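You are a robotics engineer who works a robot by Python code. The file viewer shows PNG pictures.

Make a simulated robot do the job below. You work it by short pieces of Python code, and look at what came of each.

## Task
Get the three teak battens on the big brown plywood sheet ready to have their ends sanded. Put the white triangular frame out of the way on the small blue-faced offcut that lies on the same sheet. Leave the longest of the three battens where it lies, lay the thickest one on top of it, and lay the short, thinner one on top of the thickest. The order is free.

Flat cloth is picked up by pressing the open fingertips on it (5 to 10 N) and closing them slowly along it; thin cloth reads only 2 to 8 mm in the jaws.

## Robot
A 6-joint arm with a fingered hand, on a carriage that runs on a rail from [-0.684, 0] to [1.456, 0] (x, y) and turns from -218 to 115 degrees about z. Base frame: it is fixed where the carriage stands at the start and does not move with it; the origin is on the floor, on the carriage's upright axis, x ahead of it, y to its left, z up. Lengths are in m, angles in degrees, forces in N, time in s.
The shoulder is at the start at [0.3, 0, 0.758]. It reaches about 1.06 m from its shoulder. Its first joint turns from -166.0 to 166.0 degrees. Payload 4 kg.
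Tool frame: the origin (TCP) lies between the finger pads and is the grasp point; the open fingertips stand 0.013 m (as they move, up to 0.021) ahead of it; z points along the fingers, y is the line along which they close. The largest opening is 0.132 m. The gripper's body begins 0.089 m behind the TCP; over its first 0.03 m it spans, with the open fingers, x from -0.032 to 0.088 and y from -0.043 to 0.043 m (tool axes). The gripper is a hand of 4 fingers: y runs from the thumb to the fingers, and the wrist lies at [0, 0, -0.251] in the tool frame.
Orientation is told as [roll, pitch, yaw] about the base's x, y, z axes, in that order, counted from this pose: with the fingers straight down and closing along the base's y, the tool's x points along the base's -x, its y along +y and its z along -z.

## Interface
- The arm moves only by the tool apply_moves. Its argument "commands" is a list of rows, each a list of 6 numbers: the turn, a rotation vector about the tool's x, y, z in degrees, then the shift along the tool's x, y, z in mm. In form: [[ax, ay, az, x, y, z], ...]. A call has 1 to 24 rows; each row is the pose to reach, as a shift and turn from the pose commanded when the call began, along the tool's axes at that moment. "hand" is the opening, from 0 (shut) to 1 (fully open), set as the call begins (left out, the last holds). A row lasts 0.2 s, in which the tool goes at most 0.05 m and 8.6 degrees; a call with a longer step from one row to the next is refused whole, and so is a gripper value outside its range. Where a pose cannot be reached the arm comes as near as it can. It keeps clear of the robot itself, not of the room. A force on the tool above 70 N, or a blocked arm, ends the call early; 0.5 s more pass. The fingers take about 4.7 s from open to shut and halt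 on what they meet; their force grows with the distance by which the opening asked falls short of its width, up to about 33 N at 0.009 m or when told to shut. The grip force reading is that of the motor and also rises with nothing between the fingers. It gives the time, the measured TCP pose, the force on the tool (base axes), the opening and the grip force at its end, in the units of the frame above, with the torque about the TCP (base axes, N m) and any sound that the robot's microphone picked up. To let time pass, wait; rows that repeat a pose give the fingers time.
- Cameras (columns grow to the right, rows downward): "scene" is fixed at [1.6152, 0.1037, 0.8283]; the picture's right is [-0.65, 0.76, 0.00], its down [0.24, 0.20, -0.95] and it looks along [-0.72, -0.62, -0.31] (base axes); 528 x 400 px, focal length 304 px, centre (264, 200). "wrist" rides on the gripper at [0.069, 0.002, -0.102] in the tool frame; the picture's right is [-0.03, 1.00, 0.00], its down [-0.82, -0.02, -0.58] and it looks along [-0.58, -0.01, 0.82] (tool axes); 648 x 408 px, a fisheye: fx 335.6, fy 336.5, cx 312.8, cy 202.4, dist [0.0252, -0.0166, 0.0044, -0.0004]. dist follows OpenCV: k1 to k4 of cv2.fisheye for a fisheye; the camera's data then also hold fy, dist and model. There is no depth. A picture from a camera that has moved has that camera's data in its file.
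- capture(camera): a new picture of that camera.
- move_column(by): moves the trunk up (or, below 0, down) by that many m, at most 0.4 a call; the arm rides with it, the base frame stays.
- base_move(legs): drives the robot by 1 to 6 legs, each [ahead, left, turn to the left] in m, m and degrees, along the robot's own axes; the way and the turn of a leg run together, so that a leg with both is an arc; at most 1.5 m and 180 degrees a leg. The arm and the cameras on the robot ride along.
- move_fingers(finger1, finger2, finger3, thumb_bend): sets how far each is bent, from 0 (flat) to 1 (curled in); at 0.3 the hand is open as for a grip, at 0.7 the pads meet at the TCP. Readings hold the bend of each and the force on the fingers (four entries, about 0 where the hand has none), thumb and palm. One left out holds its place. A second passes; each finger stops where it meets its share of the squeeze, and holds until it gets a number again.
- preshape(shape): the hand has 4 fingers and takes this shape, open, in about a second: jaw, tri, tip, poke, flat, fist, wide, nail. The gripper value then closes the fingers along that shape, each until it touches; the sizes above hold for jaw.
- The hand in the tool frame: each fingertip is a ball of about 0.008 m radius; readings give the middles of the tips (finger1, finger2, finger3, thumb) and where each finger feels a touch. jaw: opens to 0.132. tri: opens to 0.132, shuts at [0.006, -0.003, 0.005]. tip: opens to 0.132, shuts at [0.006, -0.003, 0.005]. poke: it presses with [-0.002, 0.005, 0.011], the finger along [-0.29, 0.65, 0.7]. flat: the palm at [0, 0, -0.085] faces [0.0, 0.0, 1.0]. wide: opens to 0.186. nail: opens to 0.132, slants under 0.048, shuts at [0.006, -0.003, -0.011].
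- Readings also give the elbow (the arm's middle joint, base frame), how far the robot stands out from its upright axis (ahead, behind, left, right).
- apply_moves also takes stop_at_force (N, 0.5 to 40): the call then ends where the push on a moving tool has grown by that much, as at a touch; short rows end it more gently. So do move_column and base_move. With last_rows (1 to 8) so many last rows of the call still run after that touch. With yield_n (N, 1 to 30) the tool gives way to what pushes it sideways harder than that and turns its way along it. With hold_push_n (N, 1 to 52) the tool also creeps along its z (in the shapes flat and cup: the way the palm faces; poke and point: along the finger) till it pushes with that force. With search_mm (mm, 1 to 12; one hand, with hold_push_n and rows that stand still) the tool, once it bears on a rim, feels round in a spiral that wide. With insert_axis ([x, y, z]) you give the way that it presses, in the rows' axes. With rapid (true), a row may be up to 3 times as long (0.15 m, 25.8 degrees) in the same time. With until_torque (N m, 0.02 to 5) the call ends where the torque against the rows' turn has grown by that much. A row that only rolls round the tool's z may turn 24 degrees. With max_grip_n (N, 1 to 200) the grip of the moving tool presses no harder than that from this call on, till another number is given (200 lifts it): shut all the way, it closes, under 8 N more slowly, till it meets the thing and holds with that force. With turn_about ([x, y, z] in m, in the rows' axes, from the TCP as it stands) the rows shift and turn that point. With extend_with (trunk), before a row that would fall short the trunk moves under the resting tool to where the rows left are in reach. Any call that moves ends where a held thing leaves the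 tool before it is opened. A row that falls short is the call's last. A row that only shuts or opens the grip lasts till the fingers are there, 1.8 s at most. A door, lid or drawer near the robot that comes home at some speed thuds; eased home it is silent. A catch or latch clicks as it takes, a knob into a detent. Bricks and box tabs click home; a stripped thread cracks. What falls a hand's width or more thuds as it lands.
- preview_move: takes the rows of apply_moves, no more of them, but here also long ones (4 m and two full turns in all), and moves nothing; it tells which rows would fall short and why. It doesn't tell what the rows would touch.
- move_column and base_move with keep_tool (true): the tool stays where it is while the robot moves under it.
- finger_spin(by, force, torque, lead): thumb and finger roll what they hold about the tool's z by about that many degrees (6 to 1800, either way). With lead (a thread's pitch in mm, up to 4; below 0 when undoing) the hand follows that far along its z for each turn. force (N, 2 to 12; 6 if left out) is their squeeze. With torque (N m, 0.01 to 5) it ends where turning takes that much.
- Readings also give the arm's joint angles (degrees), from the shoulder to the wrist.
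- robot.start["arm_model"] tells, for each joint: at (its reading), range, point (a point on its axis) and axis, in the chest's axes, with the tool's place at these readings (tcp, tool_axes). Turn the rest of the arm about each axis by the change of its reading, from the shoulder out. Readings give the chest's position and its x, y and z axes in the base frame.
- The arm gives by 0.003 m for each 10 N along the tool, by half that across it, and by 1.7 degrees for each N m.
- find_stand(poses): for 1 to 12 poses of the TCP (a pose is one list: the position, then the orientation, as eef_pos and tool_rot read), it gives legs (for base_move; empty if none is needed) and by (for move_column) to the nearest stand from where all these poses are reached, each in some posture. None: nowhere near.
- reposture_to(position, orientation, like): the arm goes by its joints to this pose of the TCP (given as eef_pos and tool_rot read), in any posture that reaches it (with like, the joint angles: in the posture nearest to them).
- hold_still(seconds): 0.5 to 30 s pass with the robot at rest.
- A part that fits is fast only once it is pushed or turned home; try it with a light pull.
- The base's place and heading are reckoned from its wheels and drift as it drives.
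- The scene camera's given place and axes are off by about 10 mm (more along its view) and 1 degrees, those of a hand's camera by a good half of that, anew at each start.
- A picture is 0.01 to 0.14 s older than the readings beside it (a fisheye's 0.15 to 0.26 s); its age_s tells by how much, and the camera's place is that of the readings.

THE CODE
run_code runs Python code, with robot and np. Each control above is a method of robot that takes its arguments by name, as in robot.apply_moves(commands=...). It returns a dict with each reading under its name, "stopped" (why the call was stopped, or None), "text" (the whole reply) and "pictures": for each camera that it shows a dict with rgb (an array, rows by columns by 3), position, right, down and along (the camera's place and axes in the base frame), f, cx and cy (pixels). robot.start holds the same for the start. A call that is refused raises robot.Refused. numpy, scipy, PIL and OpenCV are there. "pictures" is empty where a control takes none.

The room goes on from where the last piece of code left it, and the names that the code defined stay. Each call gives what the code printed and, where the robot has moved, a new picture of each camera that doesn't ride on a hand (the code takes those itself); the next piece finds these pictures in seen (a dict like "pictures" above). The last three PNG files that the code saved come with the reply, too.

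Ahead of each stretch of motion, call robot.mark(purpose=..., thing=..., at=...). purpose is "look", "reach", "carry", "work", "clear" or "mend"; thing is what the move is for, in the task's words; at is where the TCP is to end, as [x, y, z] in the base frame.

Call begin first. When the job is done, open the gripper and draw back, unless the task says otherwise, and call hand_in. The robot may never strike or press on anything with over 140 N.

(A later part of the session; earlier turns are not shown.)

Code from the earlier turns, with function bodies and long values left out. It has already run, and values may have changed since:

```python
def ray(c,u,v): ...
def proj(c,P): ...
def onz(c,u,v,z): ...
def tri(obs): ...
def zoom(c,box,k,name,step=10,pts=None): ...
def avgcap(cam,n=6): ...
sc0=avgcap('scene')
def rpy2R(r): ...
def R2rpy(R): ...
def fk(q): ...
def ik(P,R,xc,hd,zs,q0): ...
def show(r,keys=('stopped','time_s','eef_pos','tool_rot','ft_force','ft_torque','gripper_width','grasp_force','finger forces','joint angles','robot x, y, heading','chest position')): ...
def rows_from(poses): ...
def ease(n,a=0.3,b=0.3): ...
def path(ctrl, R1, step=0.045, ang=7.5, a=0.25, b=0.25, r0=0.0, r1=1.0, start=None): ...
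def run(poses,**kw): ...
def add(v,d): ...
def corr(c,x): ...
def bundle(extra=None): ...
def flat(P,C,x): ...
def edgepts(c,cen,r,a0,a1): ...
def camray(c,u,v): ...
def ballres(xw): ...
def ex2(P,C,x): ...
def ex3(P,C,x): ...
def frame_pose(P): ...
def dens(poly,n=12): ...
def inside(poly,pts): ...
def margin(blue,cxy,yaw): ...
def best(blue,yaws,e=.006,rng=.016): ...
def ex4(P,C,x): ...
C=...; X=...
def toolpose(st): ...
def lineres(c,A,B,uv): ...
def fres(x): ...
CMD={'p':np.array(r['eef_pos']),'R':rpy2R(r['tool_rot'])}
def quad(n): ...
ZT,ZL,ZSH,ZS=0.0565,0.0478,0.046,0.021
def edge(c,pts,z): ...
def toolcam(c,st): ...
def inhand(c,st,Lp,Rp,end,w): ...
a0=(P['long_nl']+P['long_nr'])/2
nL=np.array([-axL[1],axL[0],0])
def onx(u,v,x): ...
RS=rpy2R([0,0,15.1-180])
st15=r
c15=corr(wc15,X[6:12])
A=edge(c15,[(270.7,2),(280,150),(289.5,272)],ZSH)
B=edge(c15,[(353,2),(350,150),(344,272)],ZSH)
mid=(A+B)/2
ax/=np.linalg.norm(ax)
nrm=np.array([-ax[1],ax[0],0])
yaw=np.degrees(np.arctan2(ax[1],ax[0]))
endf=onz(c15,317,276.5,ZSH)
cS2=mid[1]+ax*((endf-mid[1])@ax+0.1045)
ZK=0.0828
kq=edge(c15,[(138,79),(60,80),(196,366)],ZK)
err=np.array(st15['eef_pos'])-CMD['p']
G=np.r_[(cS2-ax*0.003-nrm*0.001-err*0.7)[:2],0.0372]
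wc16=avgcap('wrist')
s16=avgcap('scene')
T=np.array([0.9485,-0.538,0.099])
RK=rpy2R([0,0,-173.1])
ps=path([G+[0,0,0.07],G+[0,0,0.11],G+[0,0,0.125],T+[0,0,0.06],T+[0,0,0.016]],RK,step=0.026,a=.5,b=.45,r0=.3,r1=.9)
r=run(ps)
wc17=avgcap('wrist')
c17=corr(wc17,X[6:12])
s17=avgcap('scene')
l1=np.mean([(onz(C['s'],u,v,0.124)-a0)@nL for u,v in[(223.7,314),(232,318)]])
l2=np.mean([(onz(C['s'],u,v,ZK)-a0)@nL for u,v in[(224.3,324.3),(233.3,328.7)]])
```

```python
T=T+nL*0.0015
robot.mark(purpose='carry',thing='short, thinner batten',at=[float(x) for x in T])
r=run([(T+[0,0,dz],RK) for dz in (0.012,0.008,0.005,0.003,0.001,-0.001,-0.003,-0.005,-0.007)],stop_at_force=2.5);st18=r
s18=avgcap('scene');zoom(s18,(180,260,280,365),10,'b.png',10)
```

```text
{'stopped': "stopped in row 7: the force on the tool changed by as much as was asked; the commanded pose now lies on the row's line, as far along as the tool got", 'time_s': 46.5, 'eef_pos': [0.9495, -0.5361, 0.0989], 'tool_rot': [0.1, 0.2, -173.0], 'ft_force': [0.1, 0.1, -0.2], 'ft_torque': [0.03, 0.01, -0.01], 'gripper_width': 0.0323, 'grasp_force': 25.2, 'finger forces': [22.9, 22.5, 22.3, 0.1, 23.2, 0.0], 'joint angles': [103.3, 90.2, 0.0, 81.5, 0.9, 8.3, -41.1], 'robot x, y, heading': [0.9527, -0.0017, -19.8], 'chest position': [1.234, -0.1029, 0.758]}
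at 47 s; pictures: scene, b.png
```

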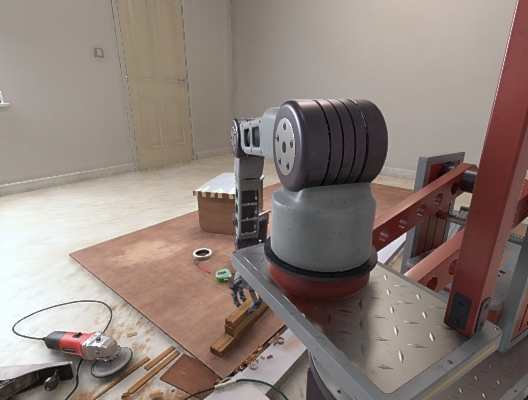

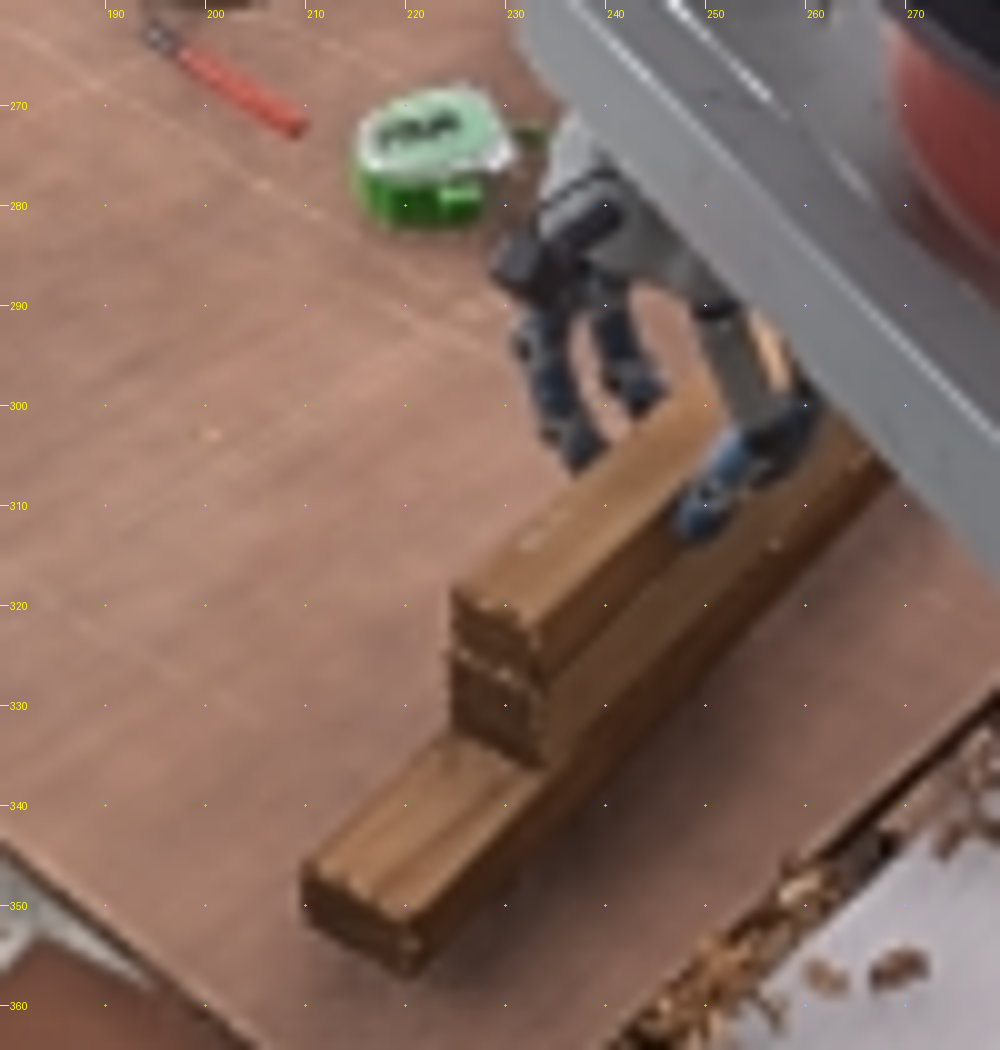

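```python
CMD['p']=np.array([T[0],T[1],0.0989]);CMD['R']=RK
robot.mark(purpose='clear',thing='short, thinner batten',at=[1.02,-0.56,0.32])
r=run([(CMD['p'].copy(),RK)],hand=0.38)
assert r['gripper_width']>0.045
p=CMD['p'].copy()
r=run(path([p+[0,0,0.14],[1.02,-0.56,0.32]],RK,step=0.04,a=.45,b=.3),hand=0.7);st19=r
wc19=avgcap('wrist');zoom(wc19,(0,0,648,408),2,'a.png',50)
s19=avgcap('scene');zoom(s19,(130,170,300,380),5,'b.png',50)
zoom(sc0,(130,170,300,380),5,'c.png',50)
```

```text
{'stopped': None, 'time_s': 48.0, 'eef_pos': [0.9496, -0.5361, 0.0989], 'tool_rot': [0.1, 0.2, -173.0], 'ft_force': [-0.6, 0.3, 0.1], 'ft_torque': [0.03, -0.01, -0.03], 'gripper_width': 0.05, 'grasp_force': 0.0, 'finger forces': [0.0, 0.1, 0.0, 0.1, 0.0, 0.1], 'joint angles': [103.3, 90.2, 0.0, 81.5, 1.0, 8.3, -41.2], 'robot x, y, heading': [0.9527, -0.0017, -19.8], 'chest position': [1.234, -0.1029, 0.758]}
{'stopped': None, 'time_s': 50.0, 'eef_pos': [1.0206, -0.5598, 0.3203], 'tool_rot': [0.1, 0.1, -173.0], 'ft_force': [-0.5, -0.5, -0.7], 'ft_torque': [0.01, 0.03, 0.0], 'gripper_width': 0.0897, 'grasp_force': 0.1, 'finger forces': [0.0, 0.0, 0.1, 0.1, 0.0, 0.1], 'joint angles': [95.0, 60.4, 0.0, 107.8, 0.4, 11.6, -32.2], 'robot x, y, heading': [0.9527, -0.0017, -19.8], 'chest position': [1.234, -0.1029, 0.758]}
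at 50 s; pictures: scene, a.png, b.png, c.png
```

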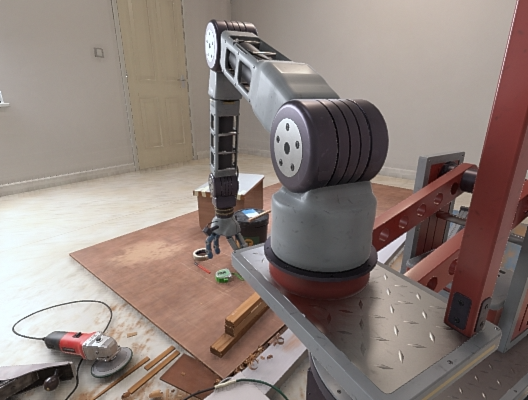

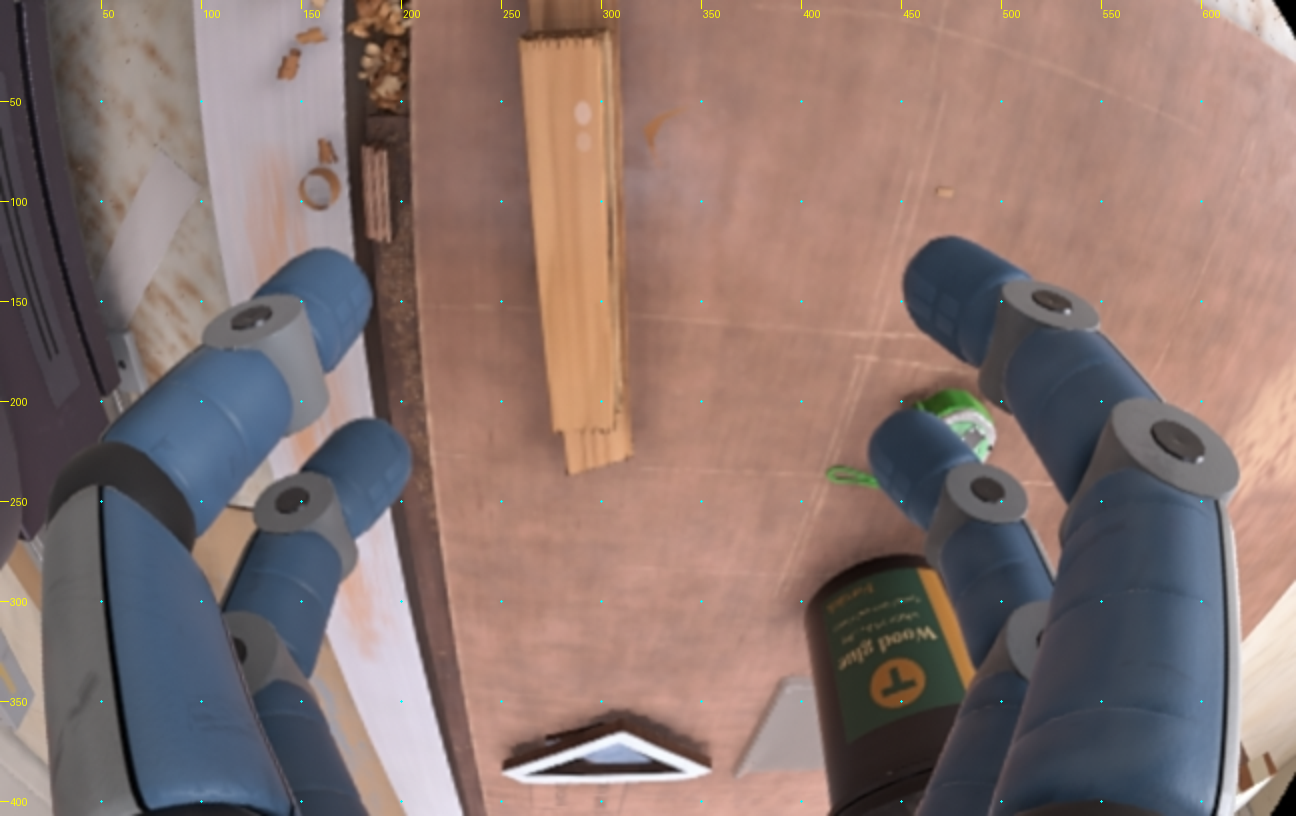

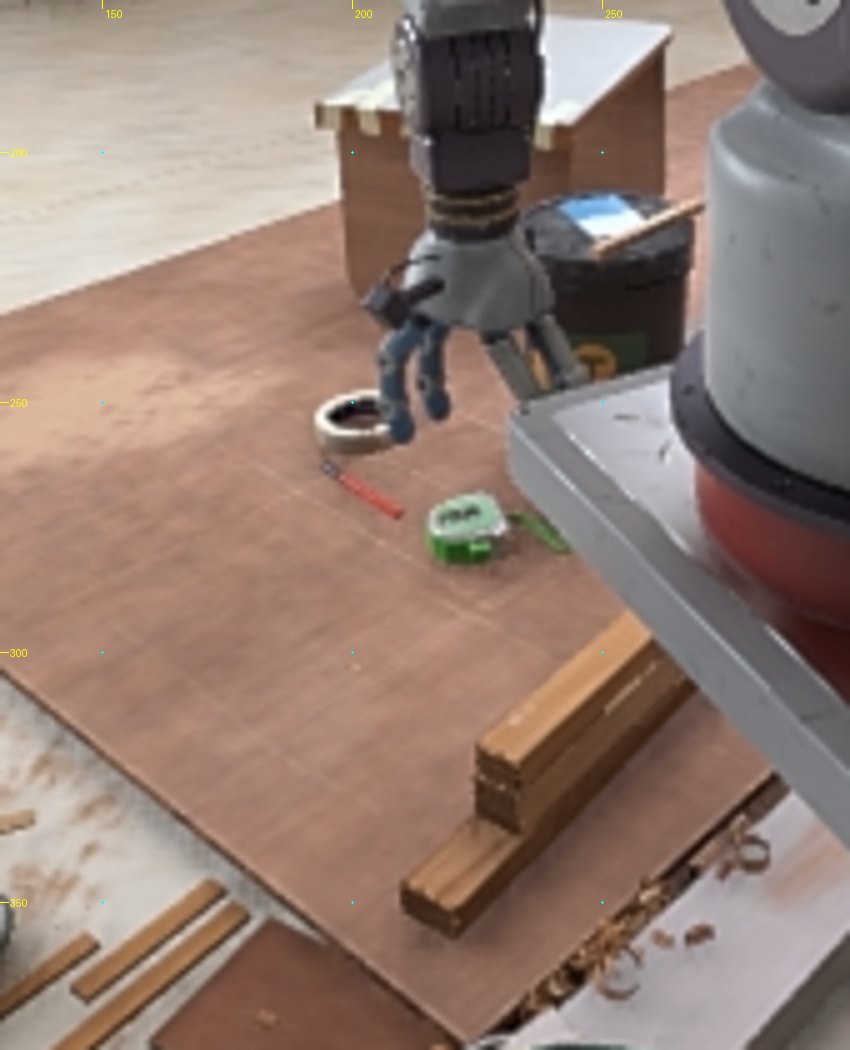

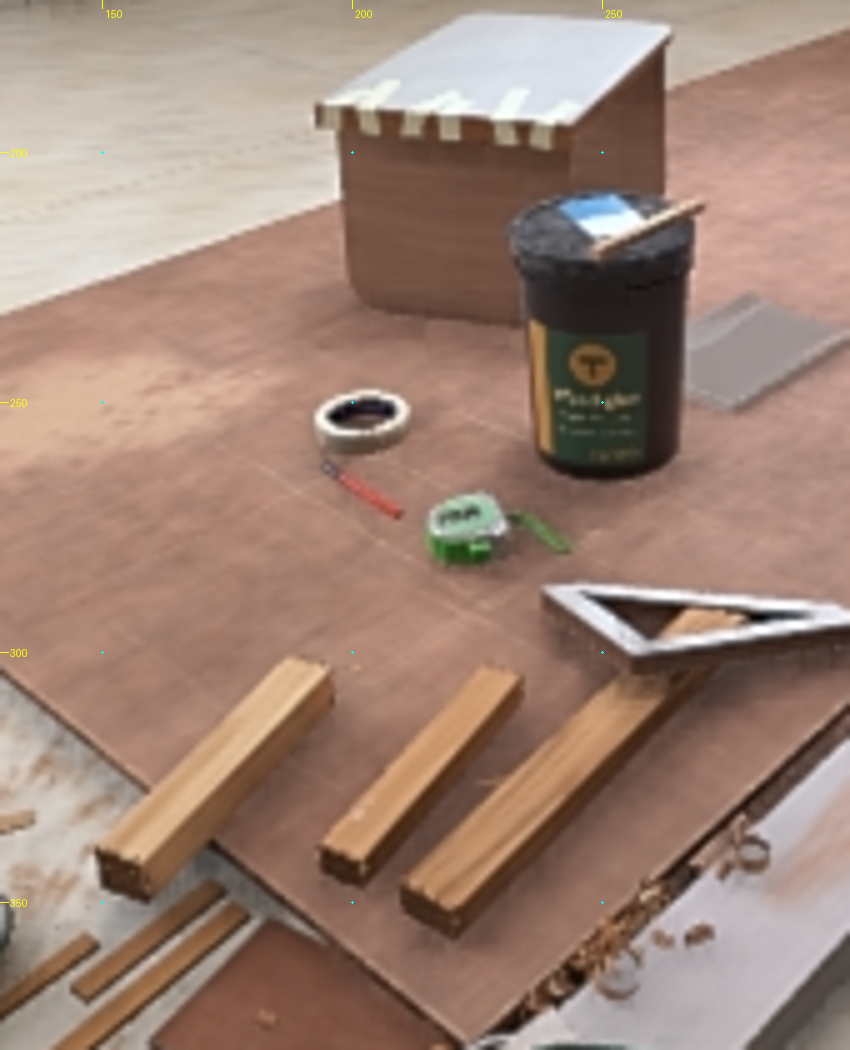

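Request:
hand_in()

```text
Handed in.
```

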